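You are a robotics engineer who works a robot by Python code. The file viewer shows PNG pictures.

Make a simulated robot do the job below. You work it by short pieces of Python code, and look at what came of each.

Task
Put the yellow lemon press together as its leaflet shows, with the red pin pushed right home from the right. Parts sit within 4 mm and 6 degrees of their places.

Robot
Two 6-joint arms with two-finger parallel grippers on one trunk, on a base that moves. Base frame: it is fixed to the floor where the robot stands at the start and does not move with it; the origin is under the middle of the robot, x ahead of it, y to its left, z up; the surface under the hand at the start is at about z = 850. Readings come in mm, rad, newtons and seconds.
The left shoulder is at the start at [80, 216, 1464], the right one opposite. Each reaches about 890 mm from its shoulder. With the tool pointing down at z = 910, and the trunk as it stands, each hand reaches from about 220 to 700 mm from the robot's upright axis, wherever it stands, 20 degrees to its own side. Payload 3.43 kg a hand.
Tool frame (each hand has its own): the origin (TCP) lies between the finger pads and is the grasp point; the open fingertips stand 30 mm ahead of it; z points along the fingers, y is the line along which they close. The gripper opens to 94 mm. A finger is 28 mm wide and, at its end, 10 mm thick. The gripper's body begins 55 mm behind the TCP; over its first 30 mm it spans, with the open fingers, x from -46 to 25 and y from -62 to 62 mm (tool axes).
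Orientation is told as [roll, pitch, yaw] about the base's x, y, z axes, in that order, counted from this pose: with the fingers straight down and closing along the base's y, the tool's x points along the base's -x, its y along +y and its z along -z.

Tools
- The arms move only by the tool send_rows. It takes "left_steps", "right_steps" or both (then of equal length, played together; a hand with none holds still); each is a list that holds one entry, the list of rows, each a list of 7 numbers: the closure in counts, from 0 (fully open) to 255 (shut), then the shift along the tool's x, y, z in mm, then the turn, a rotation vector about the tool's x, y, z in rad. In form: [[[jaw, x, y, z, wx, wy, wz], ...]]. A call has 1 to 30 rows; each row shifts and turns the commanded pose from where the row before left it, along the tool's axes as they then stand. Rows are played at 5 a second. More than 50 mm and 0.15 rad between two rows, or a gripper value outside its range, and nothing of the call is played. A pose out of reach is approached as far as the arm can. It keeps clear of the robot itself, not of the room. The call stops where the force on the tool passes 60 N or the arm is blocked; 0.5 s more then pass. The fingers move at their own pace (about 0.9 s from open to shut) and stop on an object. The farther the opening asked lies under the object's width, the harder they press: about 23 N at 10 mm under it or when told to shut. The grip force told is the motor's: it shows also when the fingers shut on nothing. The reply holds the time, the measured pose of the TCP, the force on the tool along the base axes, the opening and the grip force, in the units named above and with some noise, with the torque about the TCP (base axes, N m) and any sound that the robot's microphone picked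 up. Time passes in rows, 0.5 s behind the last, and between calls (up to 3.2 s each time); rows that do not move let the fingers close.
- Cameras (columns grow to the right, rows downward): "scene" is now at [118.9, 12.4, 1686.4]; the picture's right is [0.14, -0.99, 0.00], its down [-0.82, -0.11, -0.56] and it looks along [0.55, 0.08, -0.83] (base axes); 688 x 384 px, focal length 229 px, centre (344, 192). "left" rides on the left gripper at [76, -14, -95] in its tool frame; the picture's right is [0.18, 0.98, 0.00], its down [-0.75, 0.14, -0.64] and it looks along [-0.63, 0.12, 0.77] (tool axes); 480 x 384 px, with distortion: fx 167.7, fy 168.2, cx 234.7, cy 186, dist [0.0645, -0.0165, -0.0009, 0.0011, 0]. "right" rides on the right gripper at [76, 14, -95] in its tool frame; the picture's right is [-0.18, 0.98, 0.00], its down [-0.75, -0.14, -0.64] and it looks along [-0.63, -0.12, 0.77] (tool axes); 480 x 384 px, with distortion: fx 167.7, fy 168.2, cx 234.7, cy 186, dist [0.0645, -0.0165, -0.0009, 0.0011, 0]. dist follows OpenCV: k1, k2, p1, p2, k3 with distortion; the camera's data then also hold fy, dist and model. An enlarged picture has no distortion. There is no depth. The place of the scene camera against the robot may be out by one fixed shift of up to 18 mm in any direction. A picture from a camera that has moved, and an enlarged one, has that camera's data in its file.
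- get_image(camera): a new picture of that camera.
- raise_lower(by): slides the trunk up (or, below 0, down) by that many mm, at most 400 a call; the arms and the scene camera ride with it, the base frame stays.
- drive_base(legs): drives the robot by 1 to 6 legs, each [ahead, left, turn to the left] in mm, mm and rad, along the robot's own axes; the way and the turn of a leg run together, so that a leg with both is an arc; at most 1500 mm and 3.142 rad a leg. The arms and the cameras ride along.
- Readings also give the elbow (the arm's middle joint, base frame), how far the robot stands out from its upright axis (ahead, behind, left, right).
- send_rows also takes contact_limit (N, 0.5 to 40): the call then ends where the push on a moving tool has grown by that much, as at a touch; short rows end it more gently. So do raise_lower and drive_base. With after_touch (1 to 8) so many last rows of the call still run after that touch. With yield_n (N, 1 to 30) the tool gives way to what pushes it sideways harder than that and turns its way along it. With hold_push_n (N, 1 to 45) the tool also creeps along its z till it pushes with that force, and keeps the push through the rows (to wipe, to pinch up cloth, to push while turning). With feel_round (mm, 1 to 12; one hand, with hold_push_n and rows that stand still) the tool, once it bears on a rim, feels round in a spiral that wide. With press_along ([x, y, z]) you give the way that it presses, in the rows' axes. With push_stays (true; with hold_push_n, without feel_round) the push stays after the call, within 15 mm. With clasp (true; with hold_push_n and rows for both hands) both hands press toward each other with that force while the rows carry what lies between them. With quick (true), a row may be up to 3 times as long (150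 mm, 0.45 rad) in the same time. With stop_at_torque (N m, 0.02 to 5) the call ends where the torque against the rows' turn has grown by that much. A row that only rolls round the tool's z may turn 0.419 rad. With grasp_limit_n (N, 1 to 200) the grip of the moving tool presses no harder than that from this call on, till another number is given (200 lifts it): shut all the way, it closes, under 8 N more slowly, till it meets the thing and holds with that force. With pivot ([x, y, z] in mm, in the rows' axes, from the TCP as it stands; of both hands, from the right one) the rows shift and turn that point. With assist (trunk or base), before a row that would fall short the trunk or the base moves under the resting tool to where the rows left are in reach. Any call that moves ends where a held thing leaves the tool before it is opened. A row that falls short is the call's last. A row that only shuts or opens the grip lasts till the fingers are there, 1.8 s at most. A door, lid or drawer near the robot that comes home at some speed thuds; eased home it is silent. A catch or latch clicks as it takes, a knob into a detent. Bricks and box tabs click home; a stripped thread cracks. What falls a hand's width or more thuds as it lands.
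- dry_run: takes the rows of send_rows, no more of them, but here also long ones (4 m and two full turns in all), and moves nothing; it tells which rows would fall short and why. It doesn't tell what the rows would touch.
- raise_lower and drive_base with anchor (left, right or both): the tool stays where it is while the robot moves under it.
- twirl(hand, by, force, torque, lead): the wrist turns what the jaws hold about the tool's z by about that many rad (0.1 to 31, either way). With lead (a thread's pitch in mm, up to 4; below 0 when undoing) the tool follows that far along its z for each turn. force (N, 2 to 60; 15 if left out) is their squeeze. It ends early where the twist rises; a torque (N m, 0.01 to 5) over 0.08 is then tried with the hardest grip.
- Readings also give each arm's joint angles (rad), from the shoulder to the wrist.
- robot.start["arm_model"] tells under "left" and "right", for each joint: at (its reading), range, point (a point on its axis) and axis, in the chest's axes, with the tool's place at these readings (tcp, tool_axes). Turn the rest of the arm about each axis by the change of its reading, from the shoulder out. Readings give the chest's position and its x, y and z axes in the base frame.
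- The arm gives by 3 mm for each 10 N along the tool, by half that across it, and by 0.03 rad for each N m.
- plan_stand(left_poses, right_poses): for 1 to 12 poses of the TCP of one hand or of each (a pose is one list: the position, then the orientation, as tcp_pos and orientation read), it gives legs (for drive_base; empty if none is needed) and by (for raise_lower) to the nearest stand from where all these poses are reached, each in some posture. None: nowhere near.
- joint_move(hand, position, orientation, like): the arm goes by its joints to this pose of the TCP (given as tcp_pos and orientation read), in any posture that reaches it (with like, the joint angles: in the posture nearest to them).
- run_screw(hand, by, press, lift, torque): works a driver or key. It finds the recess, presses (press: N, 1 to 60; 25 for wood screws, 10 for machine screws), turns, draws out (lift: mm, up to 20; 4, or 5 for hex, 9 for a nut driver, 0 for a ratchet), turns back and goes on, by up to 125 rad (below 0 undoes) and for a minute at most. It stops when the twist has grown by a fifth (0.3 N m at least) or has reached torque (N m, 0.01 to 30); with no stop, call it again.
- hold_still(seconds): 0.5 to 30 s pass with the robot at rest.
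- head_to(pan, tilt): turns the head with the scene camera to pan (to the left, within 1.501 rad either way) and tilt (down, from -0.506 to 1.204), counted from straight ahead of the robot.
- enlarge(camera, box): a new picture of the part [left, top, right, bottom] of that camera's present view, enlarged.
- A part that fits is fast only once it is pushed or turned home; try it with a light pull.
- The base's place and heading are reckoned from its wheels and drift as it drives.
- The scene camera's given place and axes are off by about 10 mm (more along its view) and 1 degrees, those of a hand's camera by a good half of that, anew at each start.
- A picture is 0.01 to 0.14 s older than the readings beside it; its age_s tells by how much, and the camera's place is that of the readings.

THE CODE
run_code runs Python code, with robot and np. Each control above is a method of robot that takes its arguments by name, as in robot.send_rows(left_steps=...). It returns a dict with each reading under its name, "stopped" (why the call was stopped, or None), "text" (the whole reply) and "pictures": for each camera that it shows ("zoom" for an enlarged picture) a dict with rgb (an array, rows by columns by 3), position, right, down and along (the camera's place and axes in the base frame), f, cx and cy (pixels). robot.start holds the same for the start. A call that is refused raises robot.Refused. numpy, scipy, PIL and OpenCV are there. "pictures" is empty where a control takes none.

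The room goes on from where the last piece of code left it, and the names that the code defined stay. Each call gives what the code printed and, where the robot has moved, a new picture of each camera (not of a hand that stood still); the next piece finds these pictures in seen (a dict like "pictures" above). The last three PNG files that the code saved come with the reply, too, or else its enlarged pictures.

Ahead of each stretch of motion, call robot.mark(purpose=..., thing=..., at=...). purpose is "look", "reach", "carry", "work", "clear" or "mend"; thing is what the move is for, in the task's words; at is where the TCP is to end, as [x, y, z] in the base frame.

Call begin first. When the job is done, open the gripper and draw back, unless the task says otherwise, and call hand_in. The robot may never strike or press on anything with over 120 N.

Request:
begin()

```text
The code runs in /workdir/runs/start0.
clock: 0.0
left_tcp_pos: [344.1, 417.2, 997.8]
left_orientation: [0.003, -0.002, 0.0]
left_contact_force: [0.4, 0.6, 0.4]
left_ft_torque: [0.0, -0.03, -0.01]
left_opening: 93.8
left_finger_force: 0.1
left_joint angles: [0.651, -0.021, 0.0, 2.037, 0.0, -2.011, -0.651]
left_elbow: [105.0, 233.1, 1101.1]
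right_tcp_pos: [565.1, 3.8, 999.4]
right_orientation: [0.001, 0.0, -0.001]
right_contact_force: [0.1, -0.7, 0.6]
right_ft_torque: [-0.02, -0.05, 0.0]
right_opening: 94.0
right_finger_force: 0.1
right_joint angles: [-0.424, 0.527, 0.0, 1.274, 0.0, -1.799, 0.424]
right_elbow: [273.4, -128.3, 1169.7]
trunk travel left (down, up): [-795.0, 45.0]
robot x, y, heading: [-0.2, 3.6, 0.001]
stands out: [615.0, 332.0, 479.0, 308.0]
chest position: [0.1, -0.2, 1463.2]
chest axes: [[1.0, 0.0, -0.0002], [0.0, 1.0, -0.0001], [0.0002, 0.0001, 1.0]]
head pan, tilt: [0.138, 0.979]
at 0 s; pictures: scene, right, left
```

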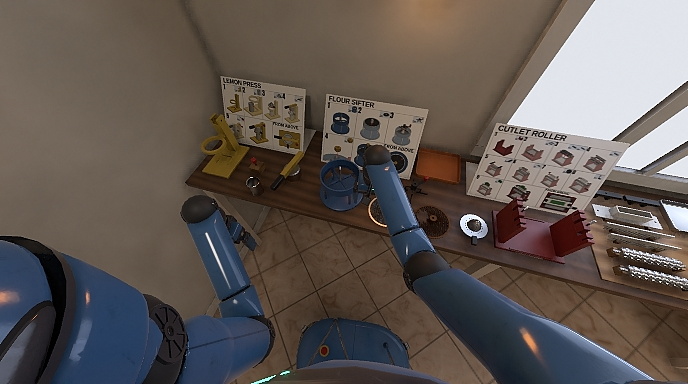

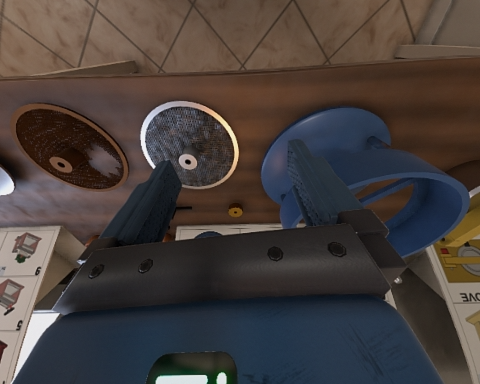

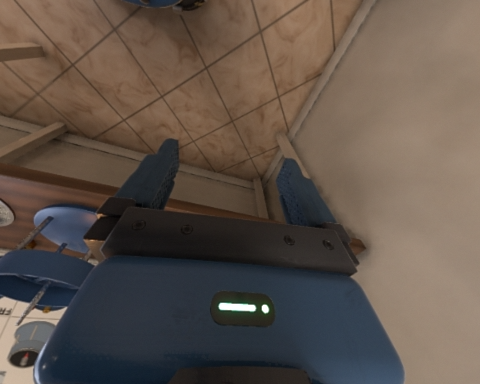

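```python
from PIL import Image
def save(p,name,scale=1):
    im=Image.fromarray(p['rgb'])
    if scale!=1: im=im.resize((int(im.width*scale),int(im.height*scale)),Image.LANCZOS)
    im.save(name)
r=robot.enlarge(camera='scene',box=[212,68,316,160]); z1=r['pictures']['zoom']; save(z1,'a.png')
r=robot.enlarge(camera='scene',box=[190,105,320,205]); z2=r['pictures']['zoom']; save(z2,'b.png')
print({k:v for k,v in z1.items() if k!='rgb'}, z1['rgb'].shape)
print(robot.start.keys()); print(robot.start['arm_model'])
```

```text
{'position': array([ 118.9,   12.4, 1686.4]), 'right': array([ 1.373e-01, -9.905e-01,  1.000e-04]), 'down': array([-0.8219, -0.114 , -0.5581]), 'along': array([ 0.5528,  0.0766, -0.8298]), 'f': 955.8, 'cx': 677.9, 'cy': 517.6, 'age_s': 0.028} (384, 688, 3)
dict_keys(['stopped', 'text', 'clock', 'left_tcp_pos', 'left_orientation', 'left_contact_force', 'left_ft_torque', 'left_opening', 'left_finger_force', 'left_joint angles', 'left_elbow', 'right_tcp_pos', 'right_orientation', 'right_contact_force', 'right_ft_torque', 'right_opening', 'right_finger_force', 'right_joint angles', 'right_elbow', 'trunk travel left (down, up)', 'robot x, y, heading', 'stands out', 'chest position', 'chest axes', 'head pan, tilt', 'pictures', 'arm_model'])
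{'left': {'at': [0.65048, -0.02164, 0.0, 2.03645, 0.0, -2.0101, -0.65031], 'range': [[-1.8675, 1.8675], [-1.15192, 2.16421], [0.0, 0.0], [0.03491, 2.56563], [-2.86234, 2.86234], [-2.00713, 2.00713], [-3.00197, 3.00197]], 'point': [[79.7, 215.5, 102.1], [79.7, 215.5, 0.2], [77.8, 214.1, -108.5], [103.0, 233.2, -362.9], [188.6, 298.4, -352.7], [343.8, 416.5, -259.8], [344.1, 416.7, -329.8]], 'axis': [[-0.0002, -0.0001, 1.0], [0.6056, -0.7958, 0.0001], [0.0, 0.0, 0.0], [0.6056, -0.7958, 0.0001], [-0.7185, -0.5468, -0.4298], [0.6055, -0.7958, 0.0001], [-0.0041, -0.003, 1.0]], 'slides': [False, False, False, False, False, False, False], 'tcp': [344.6, 417.1, -464.8], 'tool_axes': [[-1.0, -0.0001, -0.0041], [-0.0001, 1.0, 0.003], [0.0041, 0.003, -1.0]]}, 'right': {'at': [-0.42377, 0.52657, 0.0, 1.27322, 0.0, -1.79978, 0.42377], 'range': [[-1.8675, 1.8675], [-1.15192, 2.16421], [0.0, 0.0], [0.03491, 2.56563], [-2.86234, 2.86234], [-2.00713, 2.00713], [-3.00197, 3.00197]], 'point': [[79.7, -215.8, 102.1], [79.7, -215.8, 0.2], [129.5, -193.3, -93.8], [274.9, -127.7, -294.5], [372.8, -83.5, -307.5], [564.5, 2.9, -258.4], [564.5, 2.9, -328.4]], 'axis': [[0.0002, 0.0001, -1.0], [0.4112, -0.9115, 0.0], [0.0, 0.0, 0.0], [0.4112, -0.9115, 0.0], [0.8877, 0.4004, 0.2272], [0.4112, -0.9116, 0.0001], [0.0002, 0.0, -1.0]], 'slides': [False, False, False, False, False, False, False], 'tcp': [564.6, 3.0, -463.4], 'tool_axes': [[-1.0, -0.0001, -0.0002], [-0.0001, 1.0, 0.0], [0.0002, 0.0, -1.0]]}}
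at 0 s; pictures: a.png, b.png
```

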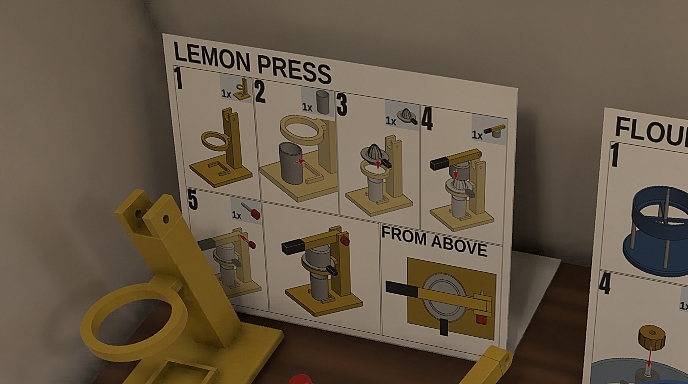

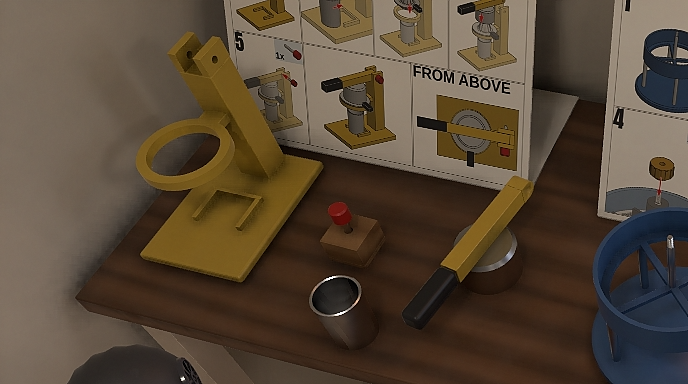

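```python
def zoom(box,name=None,cam='scene',scale=1):
    r=robot.enlarge(camera=cam,box=box); z=r['pictures']['zoom']
    if name: save(z,name,scale)
    return z
zoom([218,80,272,116],'a.png',scale=1.6)
zoom([256,86,310,126],'b.png',scale=1.6)
zoom([226,112,306,156],'c.png',scale=1.6)
```

```text
at 0 s; pictures: a.png, b.png, c.png
```

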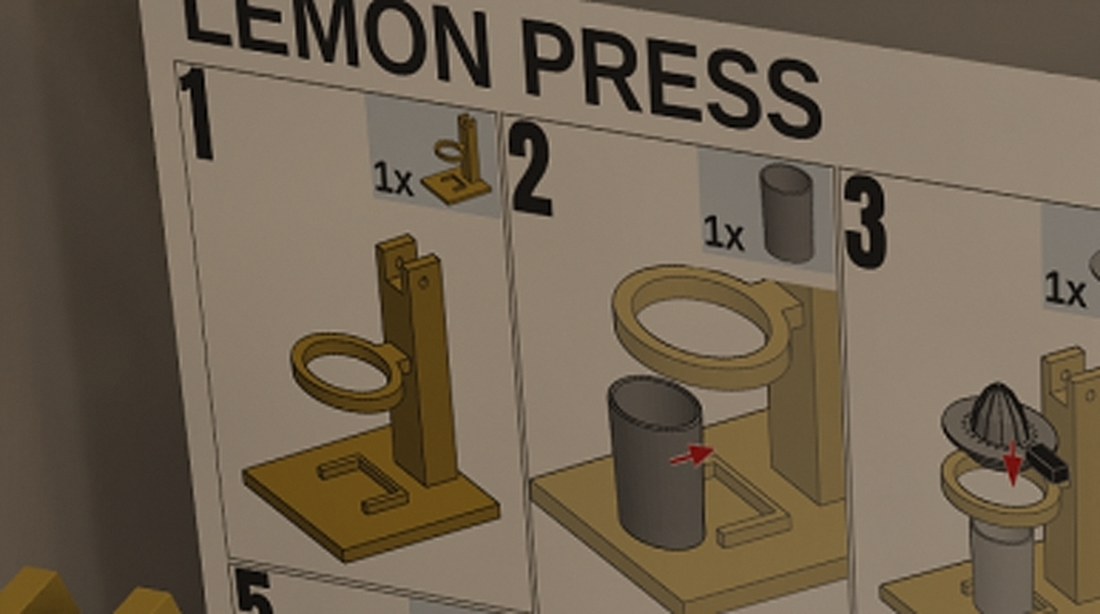

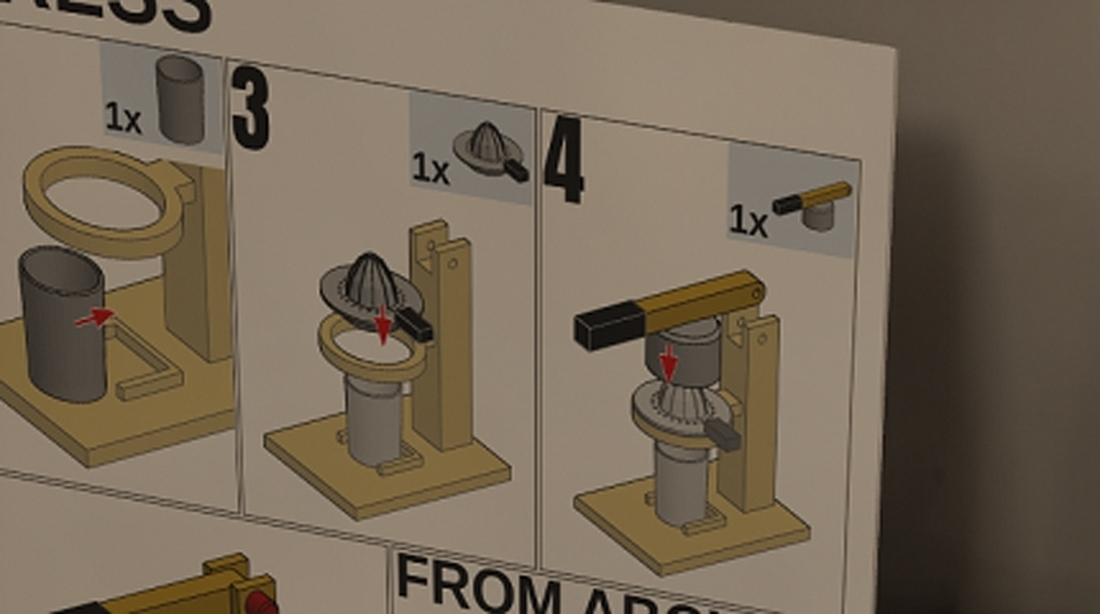

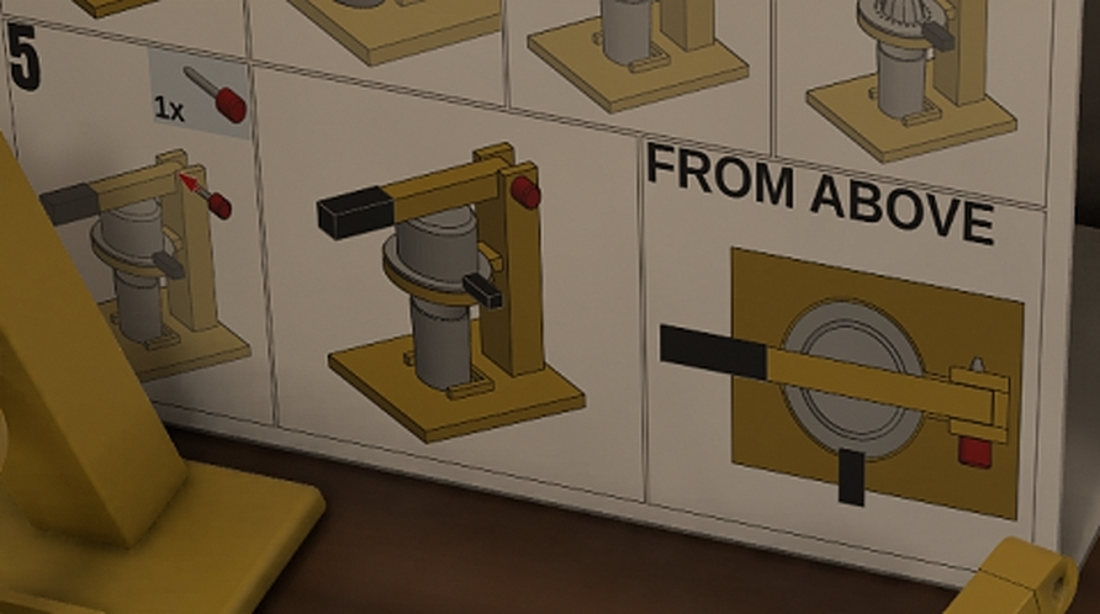

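```python
zoom([400,170,520,260],'a.png',scale=1.5)
zoom([310,130,470,250],'b.png',scale=1.5)
r=robot.get_image(camera='scene'); S0=r['pictures']['scene']; save(S0,'c.png',2)
print({k:v for k,v in S0.items() if k!='rgb'})
```

```text
{'position': array([ 118.9,   12.4, 1686.4]), 'right': array([ 1.373e-01, -9.905e-01,  1.000e-04]), 'down': array([-0.8219, -0.114 , -0.5581]), 'along': array([ 0.5528,  0.0766, -0.8298]), 'f': 229.0, 'cx': 344.0, 'cy': 192.0, 'age_s': 0.028}
at 0 s; pictures: a.png, b.png, c.png
```

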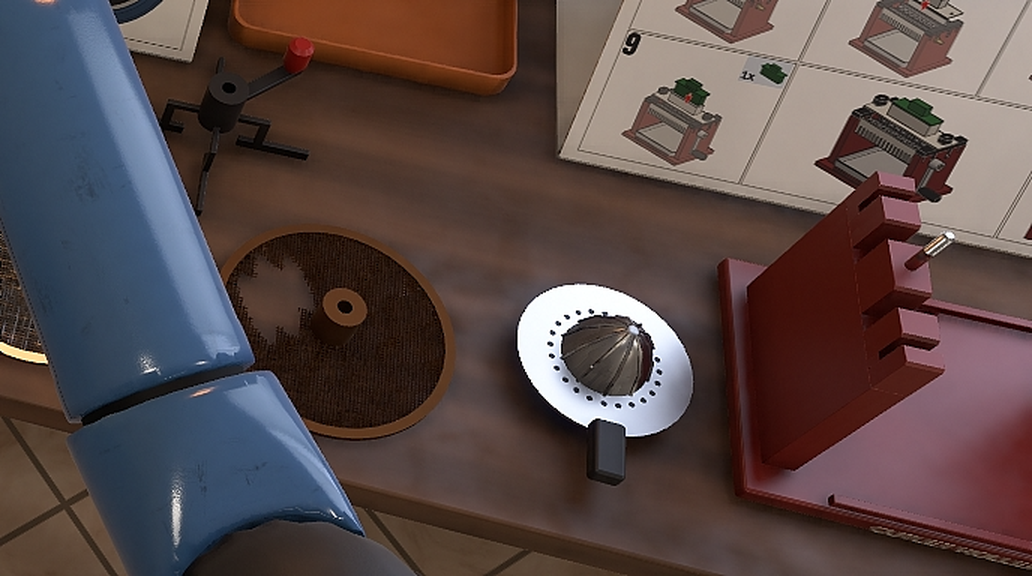

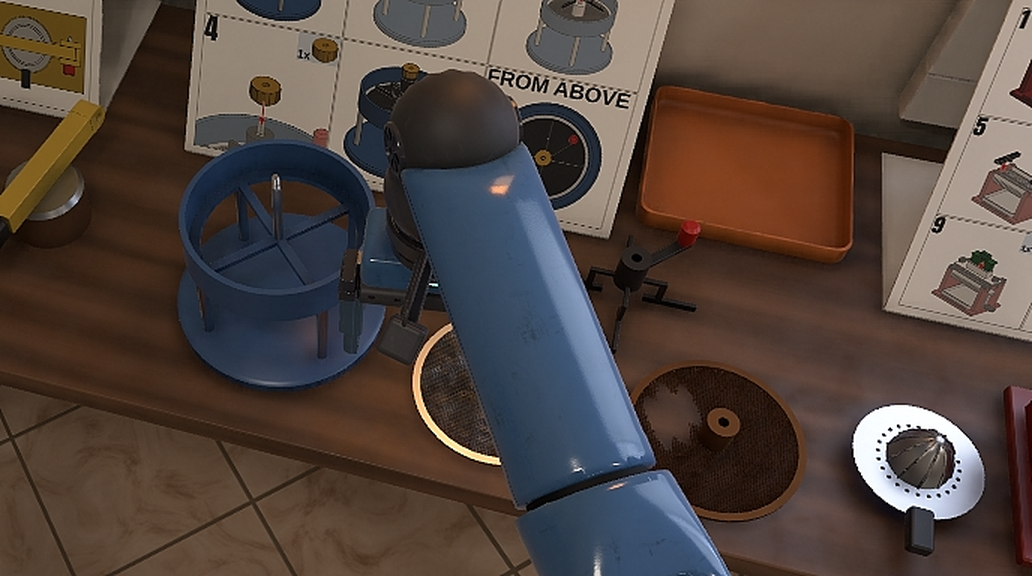

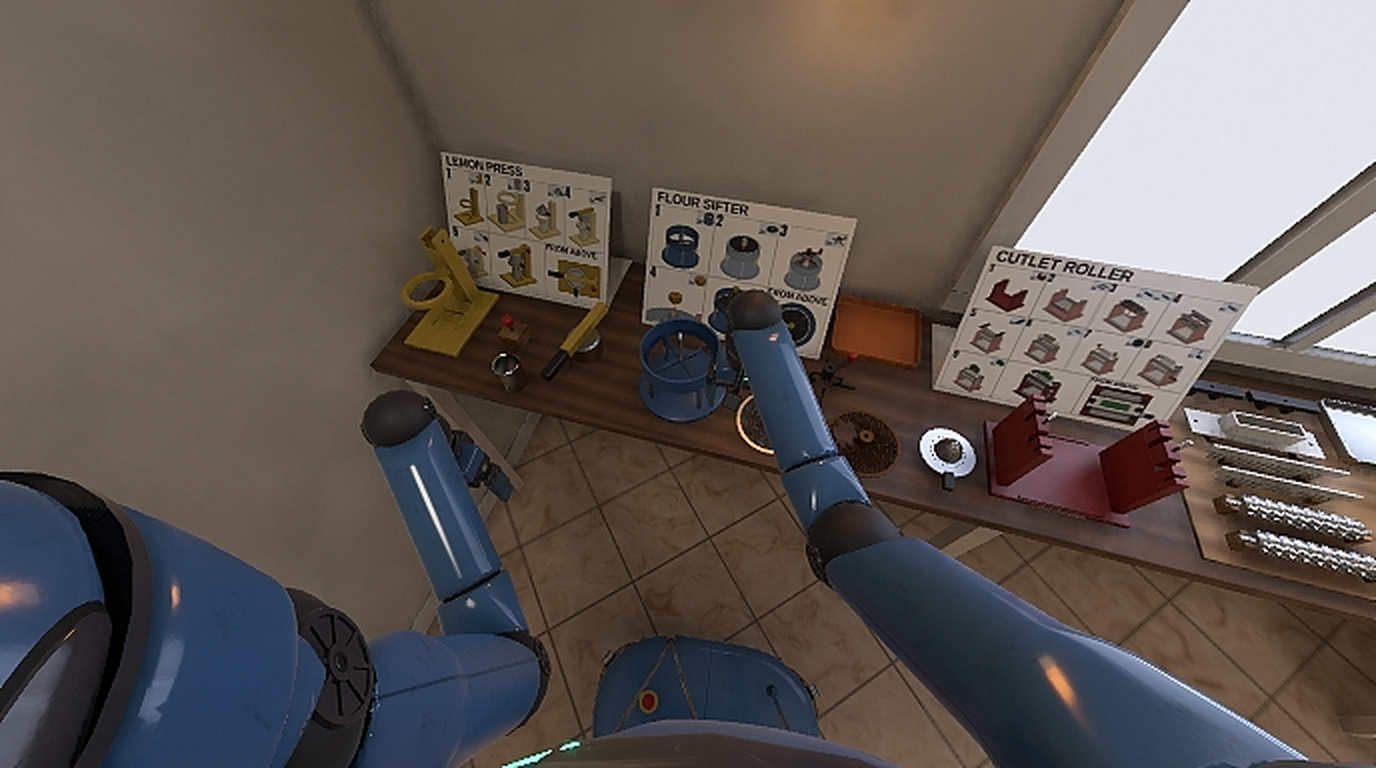

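```python
import cv2, pickle
from scipy.spatial.transform import Rotation as Rot
np.set_printoptions(precision=3,suppress=True,linewidth=160)
def ray(p,u,v):
    if p.get('dist') is not None:
        K=np.array([[p['f'],0,p['cx']],[0,p.get('fy',p['f']),p['cy']],[0,0,1]],float)
        x,y=cv2.undistortPoints(np.array([[[u,v]]],float),K,np.array(p['dist'],float))[0,0]
    else:
        x=(u-p['cx'])/p['f']; y=(v-p['cy'])/p.get('fy',p['f'])
    d=x*np.array(p['right'])+y*np.array(p['down'])+np.array(p['along'])
    return np.array(p['position'],float), d/np.linalg.norm(d)
def hit(p,u,v,z):
    o,d=ray(p,u,v); return o+d*(z-o[2])/d[2]
def proj(p,P):
    P=np.atleast_2d(np.array(P,float))-np.array(p['position'])
    M=np.linalg.inv(np.array([p['right'],p['down'],p['along']]).T)
    C=P@M.T
    x=C[:,0]/C[:,2]; y=C[:,1]/C[:,2]
    if p.get('dist') is not None:
        k1,k2,p1,p2,k3=p['dist']; r2=x*x+y*y; s=1+k1*r2+k2*r2**2+k3*r2**3
        x,y=x*s+2*p1*x*y+p2*(r2+2*x*x), y*s+p1*(r2+2*y*y)+2*p2*x*y
    return np.c_[x*p['f']+p['cx'], y*p.get('fy',p['f'])+p['cy']]
for n,(u,v) in dict(tab_corner=(370/2,365/2),tab2=(740/2,458/2),tab3=(1376/2,605/2),stand_fl=(405/2,346/2),stand_fr=(457/2,357/2),stand_br=(499/2,296/2),cup=(514/2,382/2),pinblock=(516/2,338/2),lever=(587/2,352/2),cone=(947/2,453/2),sifter=(682/2,388/2),leaf_r=(608/2,309/2)).items():
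    print(n,hit(S0,u,v,850))
Zs=zoom([190,108,270,184],'a.png',scale=2)
Zp=zoom([236,146,310,202],'b.png',scale=2)
Zc=zoom([443,208,503,250],'c.png',scale=2)
for z in (Zs,Zp,Zc): print(z['f'],z['cx'],z['cy'])
```

```text
tab_corner [628.553 809.754 850.   ]
tab2 [514.927 -36.948 850.   ]
tab3 [  394.761 -1103.601   850.   ]
stand_fl [691.213 757.572 850.   ]
stand_fr [677.238 624.15  850.   ]
stand_br [875.958 599.526 850.   ]
cup [628.611 470.733 850.   ]
pinblock [749.928 509.654 850.   ]
lever [732.267 332.854 850.   ]
cone [ 582.597 -445.882  850.   ]
sifter [663.847 101.163 850.   ]
leaf_r [870.329 316.277 850.   ]
1157.0 920.0 424.4
1570.2 830.9 315.4
2093.6 -835.4 -146.3
at 0 s; pictures: a.png, b.png, c.png
```

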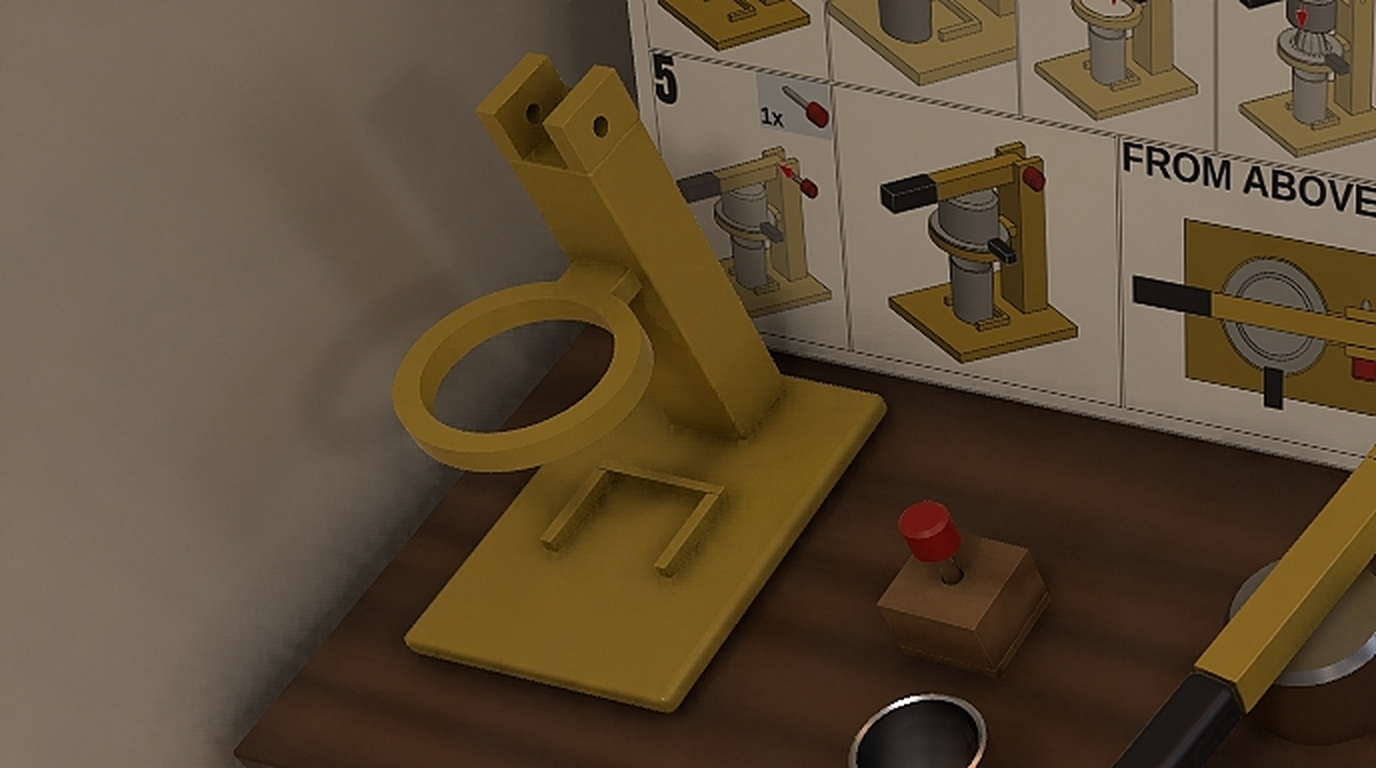

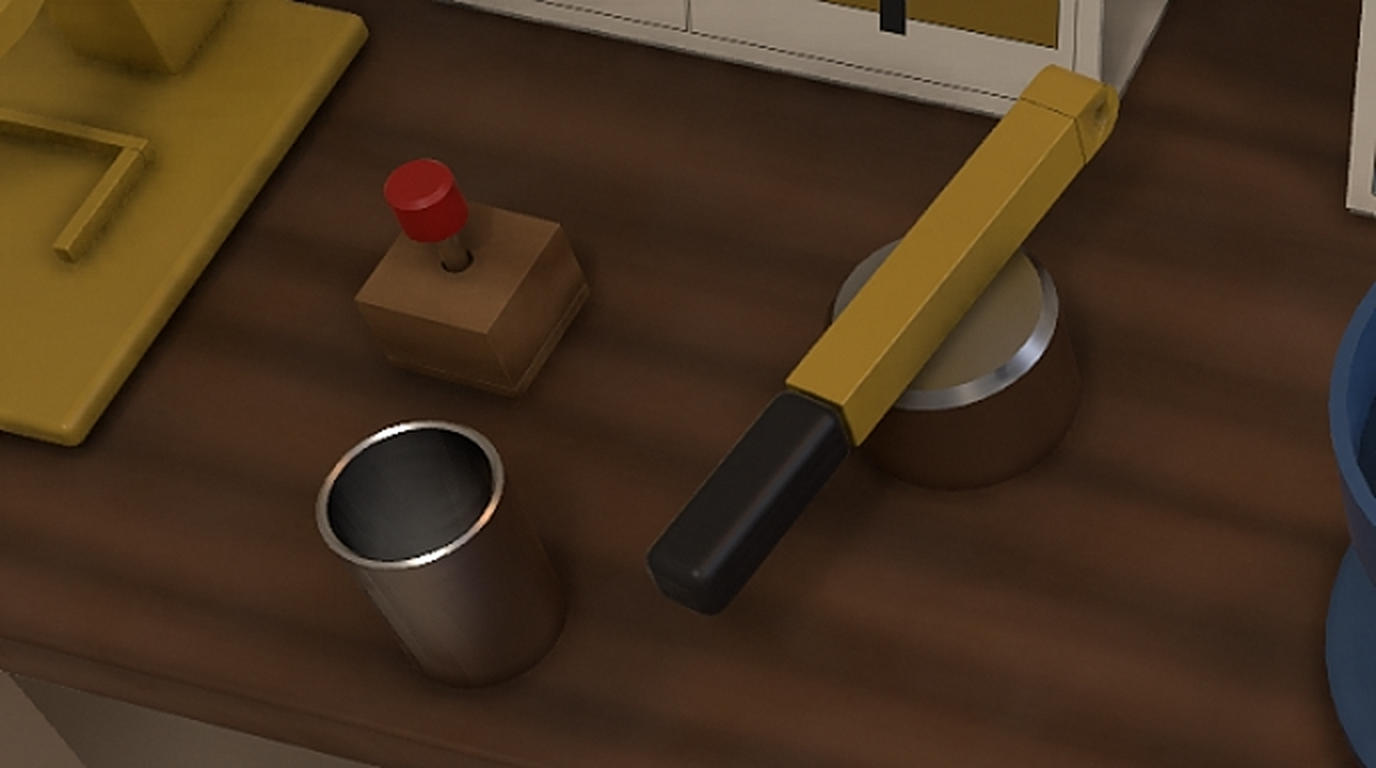

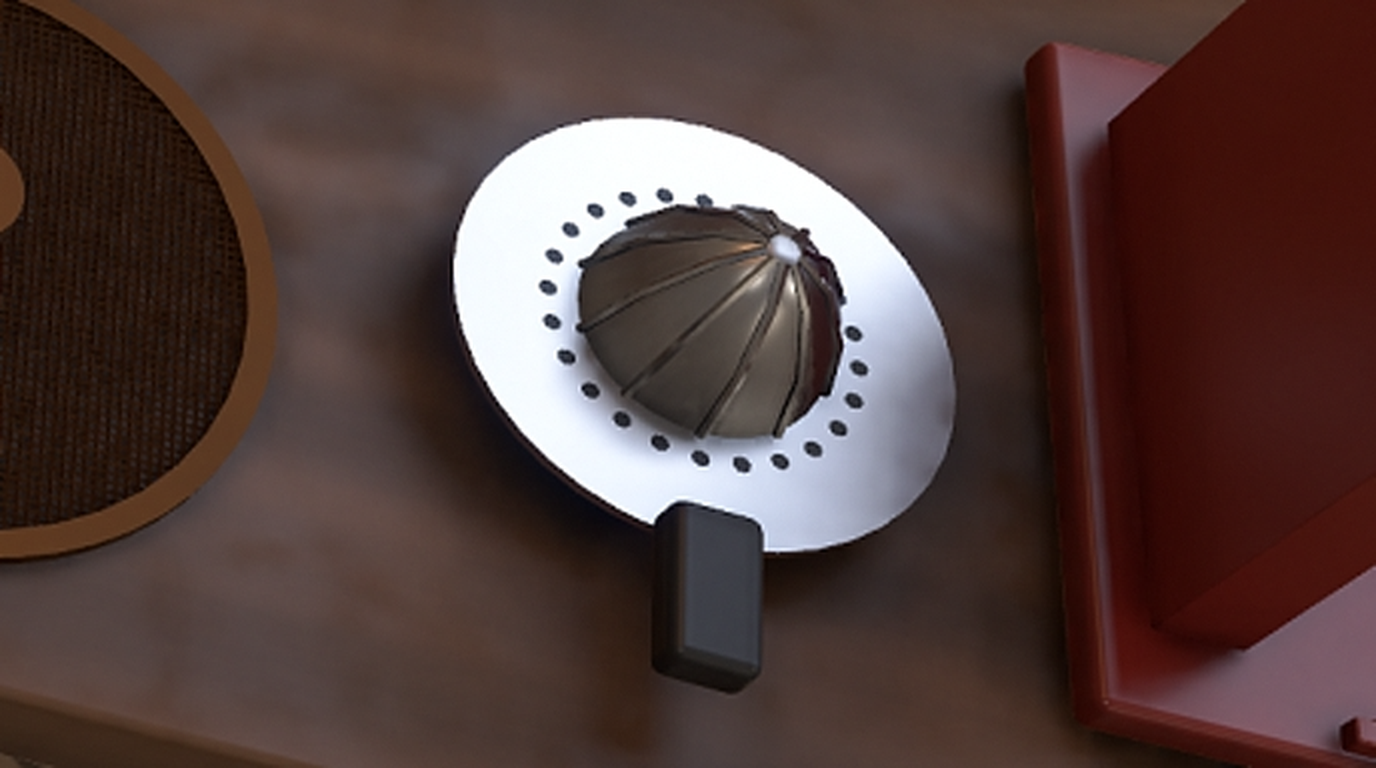

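```python
from PIL import ImageDraw
def view(p,name,box=None,scale=2,gamma=0.7,grid=None,lines=None,pts=None):
    a=(255*(p['rgb']/255.)**gamma).astype(np.uint8)
    if box is None: box=[0,0,a.shape[1],a.shape[0]]
    im=Image.fromarray(a).crop(box); im=im.resize((int(im.width*scale),int(im.height*scale)),Image.BICUBIC)
    d=ImageDraw.Draw(im)
    T=lambda q:((q[0]-box[0])*scale,(q[1]-box[1])*scale)
    if grid:
        for u in range((box[0]//grid+1)*grid,box[2],grid):
            d.text((T((u,0))[0]+2,2),str(u),fill=(0,255,255))
            for v in range((box[1]//grid+1)*grid,box[3],grid):
                x,y=T((u,v)); d.line([x-3,y,x+3,y],fill=(0,255,255)); d.line([x,y-3,x,y+3],fill=(0,255,255))
        for v in range((box[1]//grid+1)*grid,box[3],grid): d.text((2,T((0,v))[1]+2),str(v),fill=(0,255,255))
    for L in (lines or []):
        col=(0,255,0)
        if isinstance(L,tuple): L,col=L
        q=proj(p,L); d.line([T(x) for x in q],fill=col,width=1)
    if pts is not None:
        for q in proj(p,pts):
            x,y=T(q); d.ellipse([x-3,y-3,x+3,y+3],outline=(255,0,255))
    im.save(name)
zoom([560,170,688,320],'a.png',scale=1.5)
Zs2=zoom([170,111,282,178])
view(Zs2,'b.png',box=[180,0,500,200],scale=4,grid=20)
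view(Zs2,'c.png',box=[180,170,500,384],scale=4,grid=20)
print({k:v for k,v in robot.start['pictures']['left'].items() if k!='rgb'})
```

```text
{'position': array([ 268.7,  402.9, 1093.5]), 'right': array([-0.185,  0.983,  0.001]), 'down': array([0.752, 0.141, 0.644]), 'along': array([ 0.633,  0.12 , -0.765]), 'f': 167.7, 'cx': 234.7, 'cy': 186.0, 'fy': 168.2, 'dist': array([ 0.065, -0.017, -0.001,  0.001,  0.   ]), 'model': 'radial', 'age_s': 0.028}
at 0 s; pictures: a.png, b.png, c.png
```

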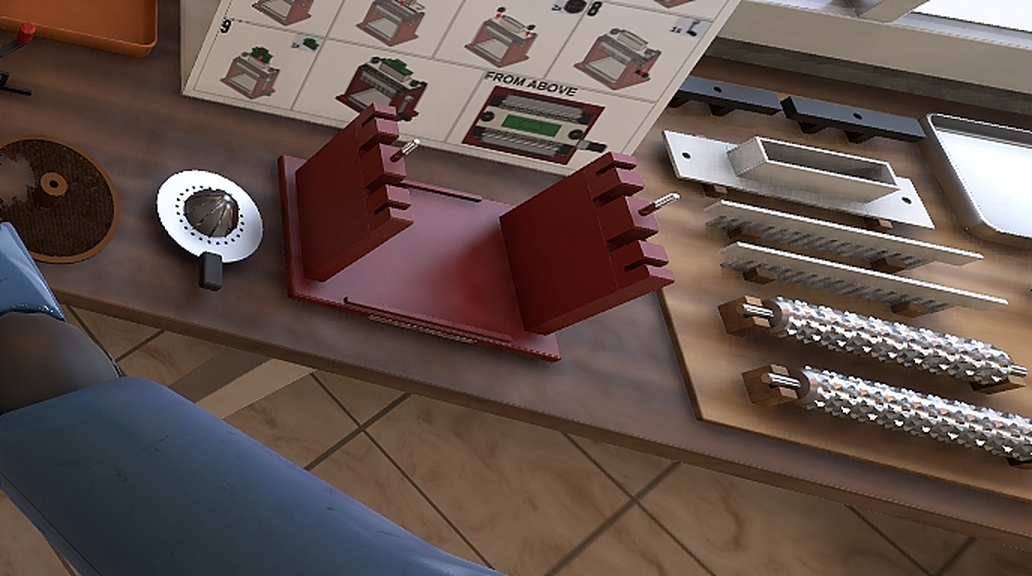

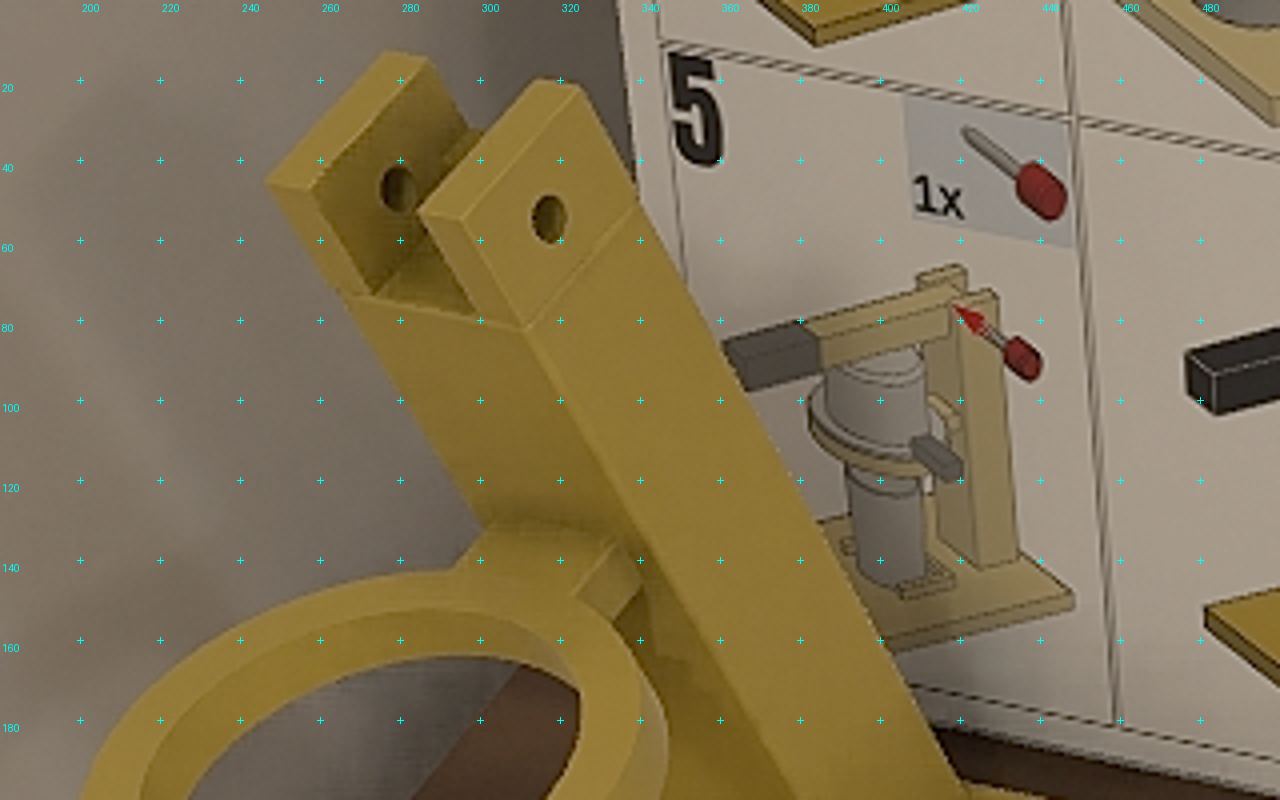

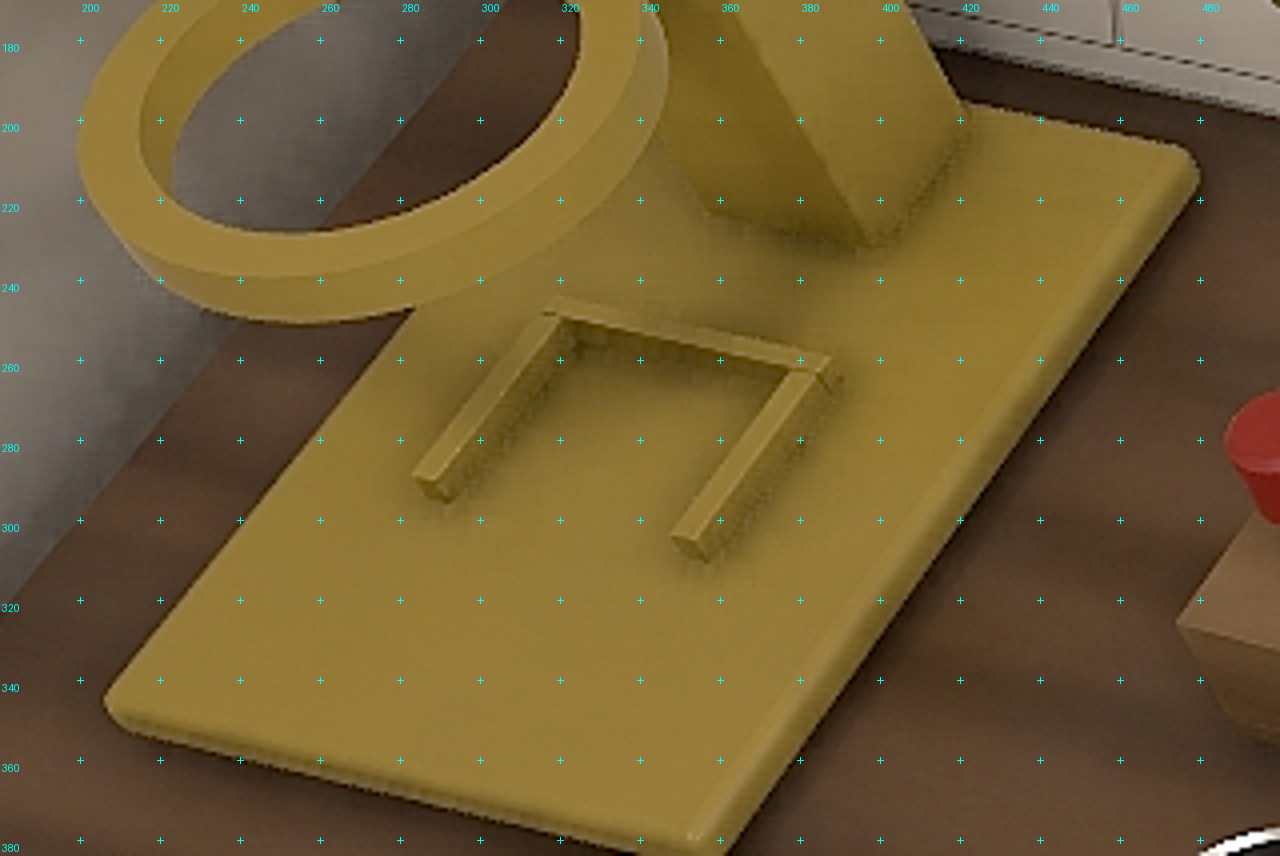

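```python
from scipy.optimize import least_squares
def Rz(a): return Rot.from_euler('z',a).as_matrix()
B=lambda u,v:(180+u/4,v/4); C=lambda u,v:(180+u/4,170+v/4)
names='x0 y0 yaw xf xb hw cf cb cw sw H Hs Hh Hr Tr Ri Ro gw go gx gb gf gh'.split()
init=dict(x0=770,y0=680,yaw=-.12,xf=-85,xb=115,hw=67,cf=65,cb=105,cw=20,sw=10,H=220,Hs=185,Hh=200,Hr=130,Tr=12,Ri=38,Ro=48,gw=28,go=32,gx=28,gb=32,gf=-20,gh=18)
def model_pts(m,t=12):
    g=type('o',(),m)
    return [((g.cf,g.cw,g.H),B(267,183)),((g.cf,g.sw,g.H),B(309,191)),((g.cb,g.sw,g.H),B(429,58)),((g.cb,g.cw,g.H),B(388,51)),
    ((g.cf,-g.sw,g.H),B(418,211)),((g.cf,-g.cw,g.H),B(462,219)),((g.cb,-g.cw,g.H),B(579,85)),((g.cb,-g.sw,g.H),B(537,78)),
    ((g.cf,-g.cw,g.Hs),B(527,329)),((g.cb,-g.cw,g.Hs),B(639,202)),((g.cf,g.sw,g.Hs),B(372,296)),
    (((g.cf+g.cb)/2,g.sw,g.Hh),B(398,189)),(((g.cf+g.cb)/2,-g.cw,g.Hh),B(549,219)),
    ((g.cf,-g.cw,t),C(872,247)),((g.cf,g.cw,t),C(710,212)),((g.cb,-g.cw,t),C(970,112)),
    ((g.gf,g.go,g.gh),C(414,474)),((g.gf,g.gw,g.gh),C(437,479)),((g.gf,-g.gw,g.gh),C(671,535)),((g.gf,-g.go,g.gh),C(696,540)),
    ((g.gb,g.go,g.gh),C(553,297)),((g.gb,-g.go,g.gh),C(832,356)),((g.gx,g.gw,g.gh),C(562,317)),((g.gx,-g.gw,g.gh),C(797,367)),((g.gf,-g.go,t),C(708,563)),
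    ((g.xf,g.hw,t),C(98,700)),((g.xf,-g.hw,t),C(700,850)),((g.xb,-g.hw,t),C(1188,145))]
rin=[C(140,130),C(175,205),C(290,233),C(400,213),C(500,158),C(560,95),C(581,30),B(440,608),B(300,642),B(200,715),B(540,635)]
rout=[C(78,145),C(130,248),C(250,276),C(400,252),C(520,190),C(610,100),B(440,570),B(300,598),B(160,683),B(100,765)]
rbot=[C(300,324),C(420,305),C(560,235),C(650,135),C(200,305)]
def res(x):
    m=dict(zip(names,x)); R=Rz(m['yaw']); o=np.array([m['x0'],m['y0'],850]); r=[]
    for P,q in model_pts(m): r+=list(proj(Zs2,o+R@np.array(P))[0]-q)
    for L,z,rad in((rin,m['Hr'],m['Ri']),(rout,m['Hr'],m['Ro']),(rbot,m['Hr']-m['Tr'],m['Ro'])):
        for q in L: r.append(np.linalg.norm((hit(Zs2,*q,850+z)-o)[:2])-rad)
    return r
s=least_squares(res,[init[n] for n in names]); M=dict(zip(names,s.x)); print({k:round(v,3 if k=='yaw' else 1) for k,v in M.items()}, np.std(s.fun))
def circ_fit(P):
    P=np.array(P)[:,:2]; A=np.c_[2*P,np.ones(len(P))]; c=np.linalg.lstsq(A,(P**2).sum(1),rcond=None)[0]; return c[:2],np.sqrt(c[2]+c[0]**2+c[1]**2)
h=lambda p,L,z,s=2:[hit(p,u/s,v/s,z) for u,v in L]
print('cup bottom',circ_fit(h(Zp,[(425,673),(470,687),(520,674),(555,640),(567,600)],850)))
for z in (920,930,940): print('cup top',z,circ_fit(h(Zp,[(317,510),(345,556),(395,568),(460,548),(505,478),(480,433),(430,421),(360,443)],z)))
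print('dome bottom',circ_fit(h(Zp,[(870,462),(950,488),(1020,472),(1065,432),(1081,385)],850)))
for z in (890,895,900): print('dome top',z,circ_fit(h(Zp,[(833,315),(860,265),(930,408),(1000,392),(1045,350),(1058,305),(1035,258)],z)))
for z in (910,915,920): print('lever top',z,np.array(h(Zp,[(786,383),(843,405),(1020,99),(1075,118),(648,560),(710,585),(1050,64),(1105,83)],z))[:,:2].round().tolist())
print('block bottom',np.array(h(Zp,[(390,366),(518,397),(592,292)],850)))
for z in (880,885,890): print('block top',z,np.array(h(Zp,[(356,300),(486,333),(561,224),(457,260)],z))[:,:2].round().tolist())
for z in (920,930,940): print('pin top',z,circ_fit(h(Zp,[(384,190),(400,208),(430,207),(454,180),(430,158),(398,167)],z)))
for z in (865,875): print('cone disc',z,circ_fit(h(Zc,[(454,270),(500,160),(620,117),(800,178),(920,300),(956,410),(900,520),(790,552),(560,460),(485,370)],z)))
for z in (880,890): print('handle',z,np.array(h(Zc,[(675,502),(762,520),(760,672),(672,652)],z))[:,:2].round().tolist())
L0=robot.start['pictures']['left']; R0=robot.start['pictures']['right']
print('wall',[hit(L0,u,v,0) for u,v in [(362,0),(322,70),(285,135),(262,178),(200,168),(20,122)]])
```

```text
{'x0': np.float64(765.4), 'y0': np.float64(679.2), 'yaw': np.float64(-0.12), 'xf': np.float64(-82.5), 'xb': np.float64(116.4), 'hw': np.float64(68.8), 'cf': np.float64(67.7), 'cb': np.float64(107.2), 'cw': np.float64(20.1), 'sw': np.float64(12.0), 'H': np.float64(200.9), 'Hs': np.float64(175.1), 'Hh': np.float64(186.4), 'Hr': np.float64(123.0), 'Tr': np.float64(12.7), 'Ri': np.float64(39.8), 'Ro': np.float64(50.5), 'gw': np.float64(27.4), 'go': np.float64(32.6), 'gx': np.float64(30.7), 'gb': np.float64(35.4), 'gf': np.float64(-17.2), 'gh': np.float64(18.7)} 1.2175713926432503
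cup bottom (array([628.311, 464.89 ]), np.float64(25.52403824406835))
cup top 920 (array([627.208, 465.232]), np.float64(27.747560250112336))
cup top 930 (array([620.575, 459.324]), np.float64(27.385509620526914))
cup top 940 (array([613.943, 453.415]), np.float64(27.023458990969864))
dome bottom (array([739.002, 336.702]), np.float64(39.55730461634625))
dome top 890 (array([739.506, 335.799]), np.float64(37.35911377873821))
dome top 895 (array([735.609, 333.769]), np.float64(37.124563842902745))
dome top 900 (array([731.713, 331.738]), np.float64(36.89001390708102))
lever top 910 [[691.0, 370.0], [685.0, 350.0], [820.0, 327.0], [814.0, 307.0], [620.0, 391.0], [613.0, 370.0], [837.0, 321.0], [831.0, 301.0]]
lever top 915 [[688.0, 368.0], [682.0, 348.0], [815.0, 325.0], [810.0, 305.0], [616.0, 389.0], [610.0, 368.0], [832.0, 319.0], [826.0, 299.0]]
lever top 920 [[684.0, 365.0], [678.0, 345.0], [811.0, 323.0], [805.0, 303.0], [613.0, 387.0], [607.0, 365.0], [828.0, 317.0], [822.0, 297.0]]
block bottom [[724.203 533.128 850.   ]
 [717.305 485.461 850.   ]
 [765.197 475.709 850.   ]]
block top 880 [[728.0, 536.0], [720.0, 488.0], [769.0, 479.0], [749.0, 509.0]]
block top 885 [[724.0, 533.0], [716.0, 485.0], [765.0, 476.0], [745.0, 506.0]]
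block top 890 [[720.0, 529.0], [713.0, 482.0], [761.0, 473.0], [741.0, 502.0]]
pin top 920 (array([747.461, 507.446]), np.float64(11.242199308111696))
pin top 930 (array([739.259, 500.987]), np.float64(11.095510903761552))
pin top 940 (array([731.058, 494.527]), np.float64(10.948822499418018))
cone disc 865 (array([ 576.584, -438.976]), np.float64(50.77020728758896))
cone disc 875 (array([ 571.012, -433.48 ]), np.float64(50.15211369996032))
handle 880 [[527.0, -418.0], [526.0, -435.0], [492.0, -429.0], [494.0, -412.0]]
handle 890 [[522.0, -413.0], [521.0, -430.0], [487.0, -424.0], [489.0, -407.0]]
wall [array([ 55.221, 916.457,   0.   ]), array([306.471, 878.251,   0.   ]), array([671.258, 823.957,   0.   ]), array([1047.815,  777.974,    0.   ]), array([1043.077,  274.666,    0.   ]), array([ 913.404, -826.022,    0.   ])]
at 0 s; pictures: none, as the robot has not moved
```

```python
AM=robot.start['arm_model']
R00=np.diag([-1.,1,-1])
def o2R(o): return Rot.from_euler('xyz',o).as_matrix()@R00
def R2o(R): return Rot.from_matrix(R@R00).as_euler('xyz')
def fk(hand,q,full=False):
    m=AM[hand]; R=np.eye(3); t=np.zeros(3); pts=[]
    for i in range(7):
        a=np.array(m['axis'][i]); p=np.array(m['point'][i]); pts.append(R@p+t)
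        if np.linalg.norm(a)<.5: continue
        Ri=Rot.from_rotvec(a/np.linalg.norm(a)*(q[i]-m['at'][i])).as_matrix()
        t=t+R@(p-Ri@p); R=R@Ri
    P=R@np.array(m['tcp'])+t; RR=R@np.array(m['tool_axes']).T
    return (P,RR,np.array(pts)) if full else (P,RR)
IDX=[0,1,3,4,5,6]
def ik(hand,P,R,q0,base=(0,0,0,1463.2)):
    Rb=Rz(base[2]); Pl=Rb.T@(np.array(P)-np.array([base[0],base[1],base[3]])); Rl=Rb.T@R
    rg=np.array(AM[hand]['range'])[IDX]
    def f(x):
        q=np.zeros(7); q[IDX]=x; p,r=fk(hand,q)
        return np.r_[p-Pl,200*Rot.from_matrix(r@Rl.T).as_rotvec()]
    x0=np.clip(np.array(q0)[IDX],rg[:,0]+1e-3,rg[:,1]-1e-3)
    s=least_squares(f,x0,bounds=(rg[:,0],rg[:,1]),max_nfev=60); q=np.zeros(7); q[IDX]=s.x
    return q,np.linalg.norm(s.fun)
def ik_all(hand,P,R,base):
    out=[]
    for j5 in (-2,0,2):
        for j6 in (-1,1):
            for j7 in (-2,0,2):
                q,e=ik(hand,P,R,[0,.3,0,1.3,j5,j6,j7],base)
                if e<.5 and not any(np.abs(q-o).max()<.05 for o in out): out.append(q)
    return out
def frame(z,x):
    z=np.array(z,float); z/=np.linalg.norm(z); x=np.array(x,float); x-=z*(x@z); x/=np.linalg.norm(x); return np.c_[x,np.cross(z,x),z]
def side(yaw,tilt,up=1): return frame([np.cos(yaw)*np.cos(tilt),np.sin(yaw)*np.cos(tilt),-np.sin(tilt)],[0,0,up])
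def down(yaw): return o2R([0,0,yaw])
so=np.array([M['x0'],M['y0'],850]); sy=M['yaw']; W=lambda *p: so+Rz(sy)@np.array(p,float)
for zc in (1463,1380):
    b=(0,0,0,zc)
    for yaw in (0,.2,.4):
        R=side(yaw,.28); print('cup pick',zc,yaw,ik_all('left',np.array([628,465,892])-15*R[:,2],R,b))
    print('cone pick',ik_all('right',[510,-424,890],down(-.2),b))
for b in [(200,400,.3,1380),(230,430,0.15,1380)]:
    print(b)
    R=side(sy+.15,.28); print(' cup',ik_all('left',W(0,0,54)-15*R[:,2],R,b))
    print(' cone',ik_all('right',W(0,-67,150),down(sy+np.pi/2),b))
    print(' leverpick L',ik_all('left',[725,340,925],down(-.31),b))
    print(' leverpick R',ik_all('right',[725,340,925],down(-.31),b))
    print(' leverplace L',ik_all('left',W(-12,0,210),down(sy),b),ik_all('left',W(-12,0,270),down(sy),b))
    print(' pinpick',ik_all('right',[747,507,935],down(0),b))
    for x in ([0,0,1],[-1,0,0],[0,0,-1]):
        print(' pin',x,ik_all('right',W(87.5,-55,186),frame(Rz(sy)[:,1],x),b))
```

```text
cup pick 1463 0 [array([ 0.638,  0.34 ,  0.   ,  0.745, -1.37 ,  0.623, -2.019]), array([ 0.637,  0.34 ,  0.   ,  0.745,  1.772, -0.623,  1.123])]
cup pick 1463 0.2 [array([ 0.547,  0.257,  0.   ,  0.871, -1.173,  0.362, -2.093]), array([ 0.546,  0.257,  0.   ,  0.871,  1.969, -0.362,  1.049])]
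cup pick 1463 0.4 [array([ 0.442,  0.227,  0.   ,  0.915, -0.264,  0.154, -2.892]), array([ 0.442,  0.227,  0.   ,  0.916,  2.862, -0.153,  0.264])]
cone pick [array([ 0.451,  0.356,  0.   ,  1.201, -0.   , -1.557, -0.251])]
cup pick 1380 0 [array([ 0.638,  0.204,  0.   ,  1.23 , -1.857,  0.639, -1.421]), array([ 0.637,  0.204,  0.   ,  1.23 ,  1.285, -0.639,  1.72 ])]
cup pick 1380 0.2 [array([ 0.547,  0.142,  0.   ,  1.311, -2.048,  0.376, -1.163]), array([ 0.546,  0.142,  0.   ,  1.31 ,  1.094, -0.376,  1.978])]
cup pick 1380 0.4 [array([ 0.442,  0.118,  0.   ,  1.341,  0.233, -0.174,  2.901])]
cone pick [array([ 0.451,  0.356,  0.   ,  1.461, -0.   , -1.817, -0.251])]
(200, 400, 0.3, 1380)
 cup [array([-0.174, -0.023,  0.   ,  1.545, -2.758,  0.251, -0.4  ]), array([-0.174, -0.023,  0.   ,  1.545,  0.384, -0.25 ,  2.742])]
 cone [array([-0.458,  0.71 ,  0.   ,  1.216,  0.   , -1.925, -0.692])]
 leverpick L [array([-0.814,  0.729,  0.   ,  0.943,  0.   , -1.673,  0.204])]
 leverpick R [array([-0.008,  0.177,  0.   ,  1.828, -0.   , -2.005,  0.618])]
 leverplace L [] []
 pinpick [array([-0.318,  0.44 ,  0.   ,  1.473,  0.   , -1.914,  0.618])]
 pin [0, 0, 1] [array([-0.082,  0.483,  0.   ,  1.077, -1.565,  1.069, -1.583]), array([-0.082,  0.483,  0.   ,  1.077,  1.577, -1.069,  1.559])]
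 pin [-1, 0, 0] [array([-0.082,  0.483,  0.   ,  1.076,  1.577, -1.069, -0.012])]
 pin [0, 0, -1] [array([-0.082,  0.484,  0.   ,  1.075, -1.564,  1.069,  1.558]), array([-0.082,  0.484,  0.   ,  1.075,  1.577, -1.069, -1.584])]
(230, 430, 0.15, 1380)
 cup [array([-0.086, -0.205,  0.   ,  1.724,  0.145, -0.232,  2.99 ])]
 cone [array([-0.595,  0.683,  0.   ,  1.264,  0.   , -1.948, -0.705])]
 leverpick L [array([-0.763,  0.581,  0.   ,  1.207,  0.   , -1.788,  0.303])]
 leverpick R [array([-0.132,  0.165,  0.   ,  1.843,  0.   , -2.007,  0.592])]
 leverplace L [] []
 pinpick [array([-0.451,  0.42 ,  0.   ,  1.506,  0.   , -1.926,  0.601])]
 pin [0, 0, 1] [array([-0.212,  0.465,  0.   ,  1.106, -1.571,  1.088, -1.57 ]), array([-0.213,  0.465,  0.   ,  1.106,  1.57 , -1.088,  1.572])]
 pin [-1, 0, 0] [array([-0.213,  0.465,  0.   ,  1.106,  1.571, -1.088,  0.001])]
 pin [0, 0, -1] [array([-0.212,  0.466,  0.   ,  1.105, -1.571,  1.088,  1.571]), array([-0.212,  0.466,  0.   ,  1.105,  1.571, -1.088, -1.571])]
at 0 s; pictures: none, as the robot has not moved
```

```python
st={'last':robot.start}
def pose(hand,r=None):
    r=r or st['last']; return np.array(r[hand+'_tcp_pos'],float), o2R(r[hand+'_orientation'])
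def finger_lines(hand,r=None):
    r=r or st['last']; P,R=pose(hand,r); o=r[hand+'_opening']/2; L=[]
    for s in (1,-1):
        L.append(P+np.array([[14,s*o,-20],[14,s*o,30],[-14,s*o,30],[-14,s*o,-20]])@R.T)
        L.append((P+np.array([[0,s*o,-20],[0,s*o,30],[0,s*(o+10),30]])@R.T,(255,0,255)))
    return L
ZR0=zoom([130,90,350,266],cam='right'); view(ZR0,'a.png',scale=2.5,lines=finger_lines('right'),grid=40)
ZL0=zoom([130,90,350,266],cam='left'); view(ZL0,'b.png',scale=2.5,lines=finger_lines('left'),grid=40)
print(hit(Zc,575,314,862),hit(Zc,545,360,850))
print({k:v for k,v in ZR0.items() if k!='rgb'})
print([hit(S0,u/2,v/2,250) for u,v in [(680,637),(596,700),(815,700)]])
```

```text
[ 521.036 -520.562  862.   ] [ 504.341 -511.312  850.   ]
{'position': array([ 487.3,   16.7, 1094.1]), 'right': array([ 0.184,  0.983, -0.   ]), 'down': array([ 0.753, -0.141,  0.642]), 'along': array([ 0.631, -0.119, -0.766]), 'f': 373.0, 'cx': 229.3, 'cy': 208.6, 'age_s': 0.049}
[array([240.545,  51.434, 250.   ]), array([ 69.413, 245.214, 250.   ]), array([ 147.037, -314.781,  250.   ])]
at 0 s; pictures: a.png, b.png
```

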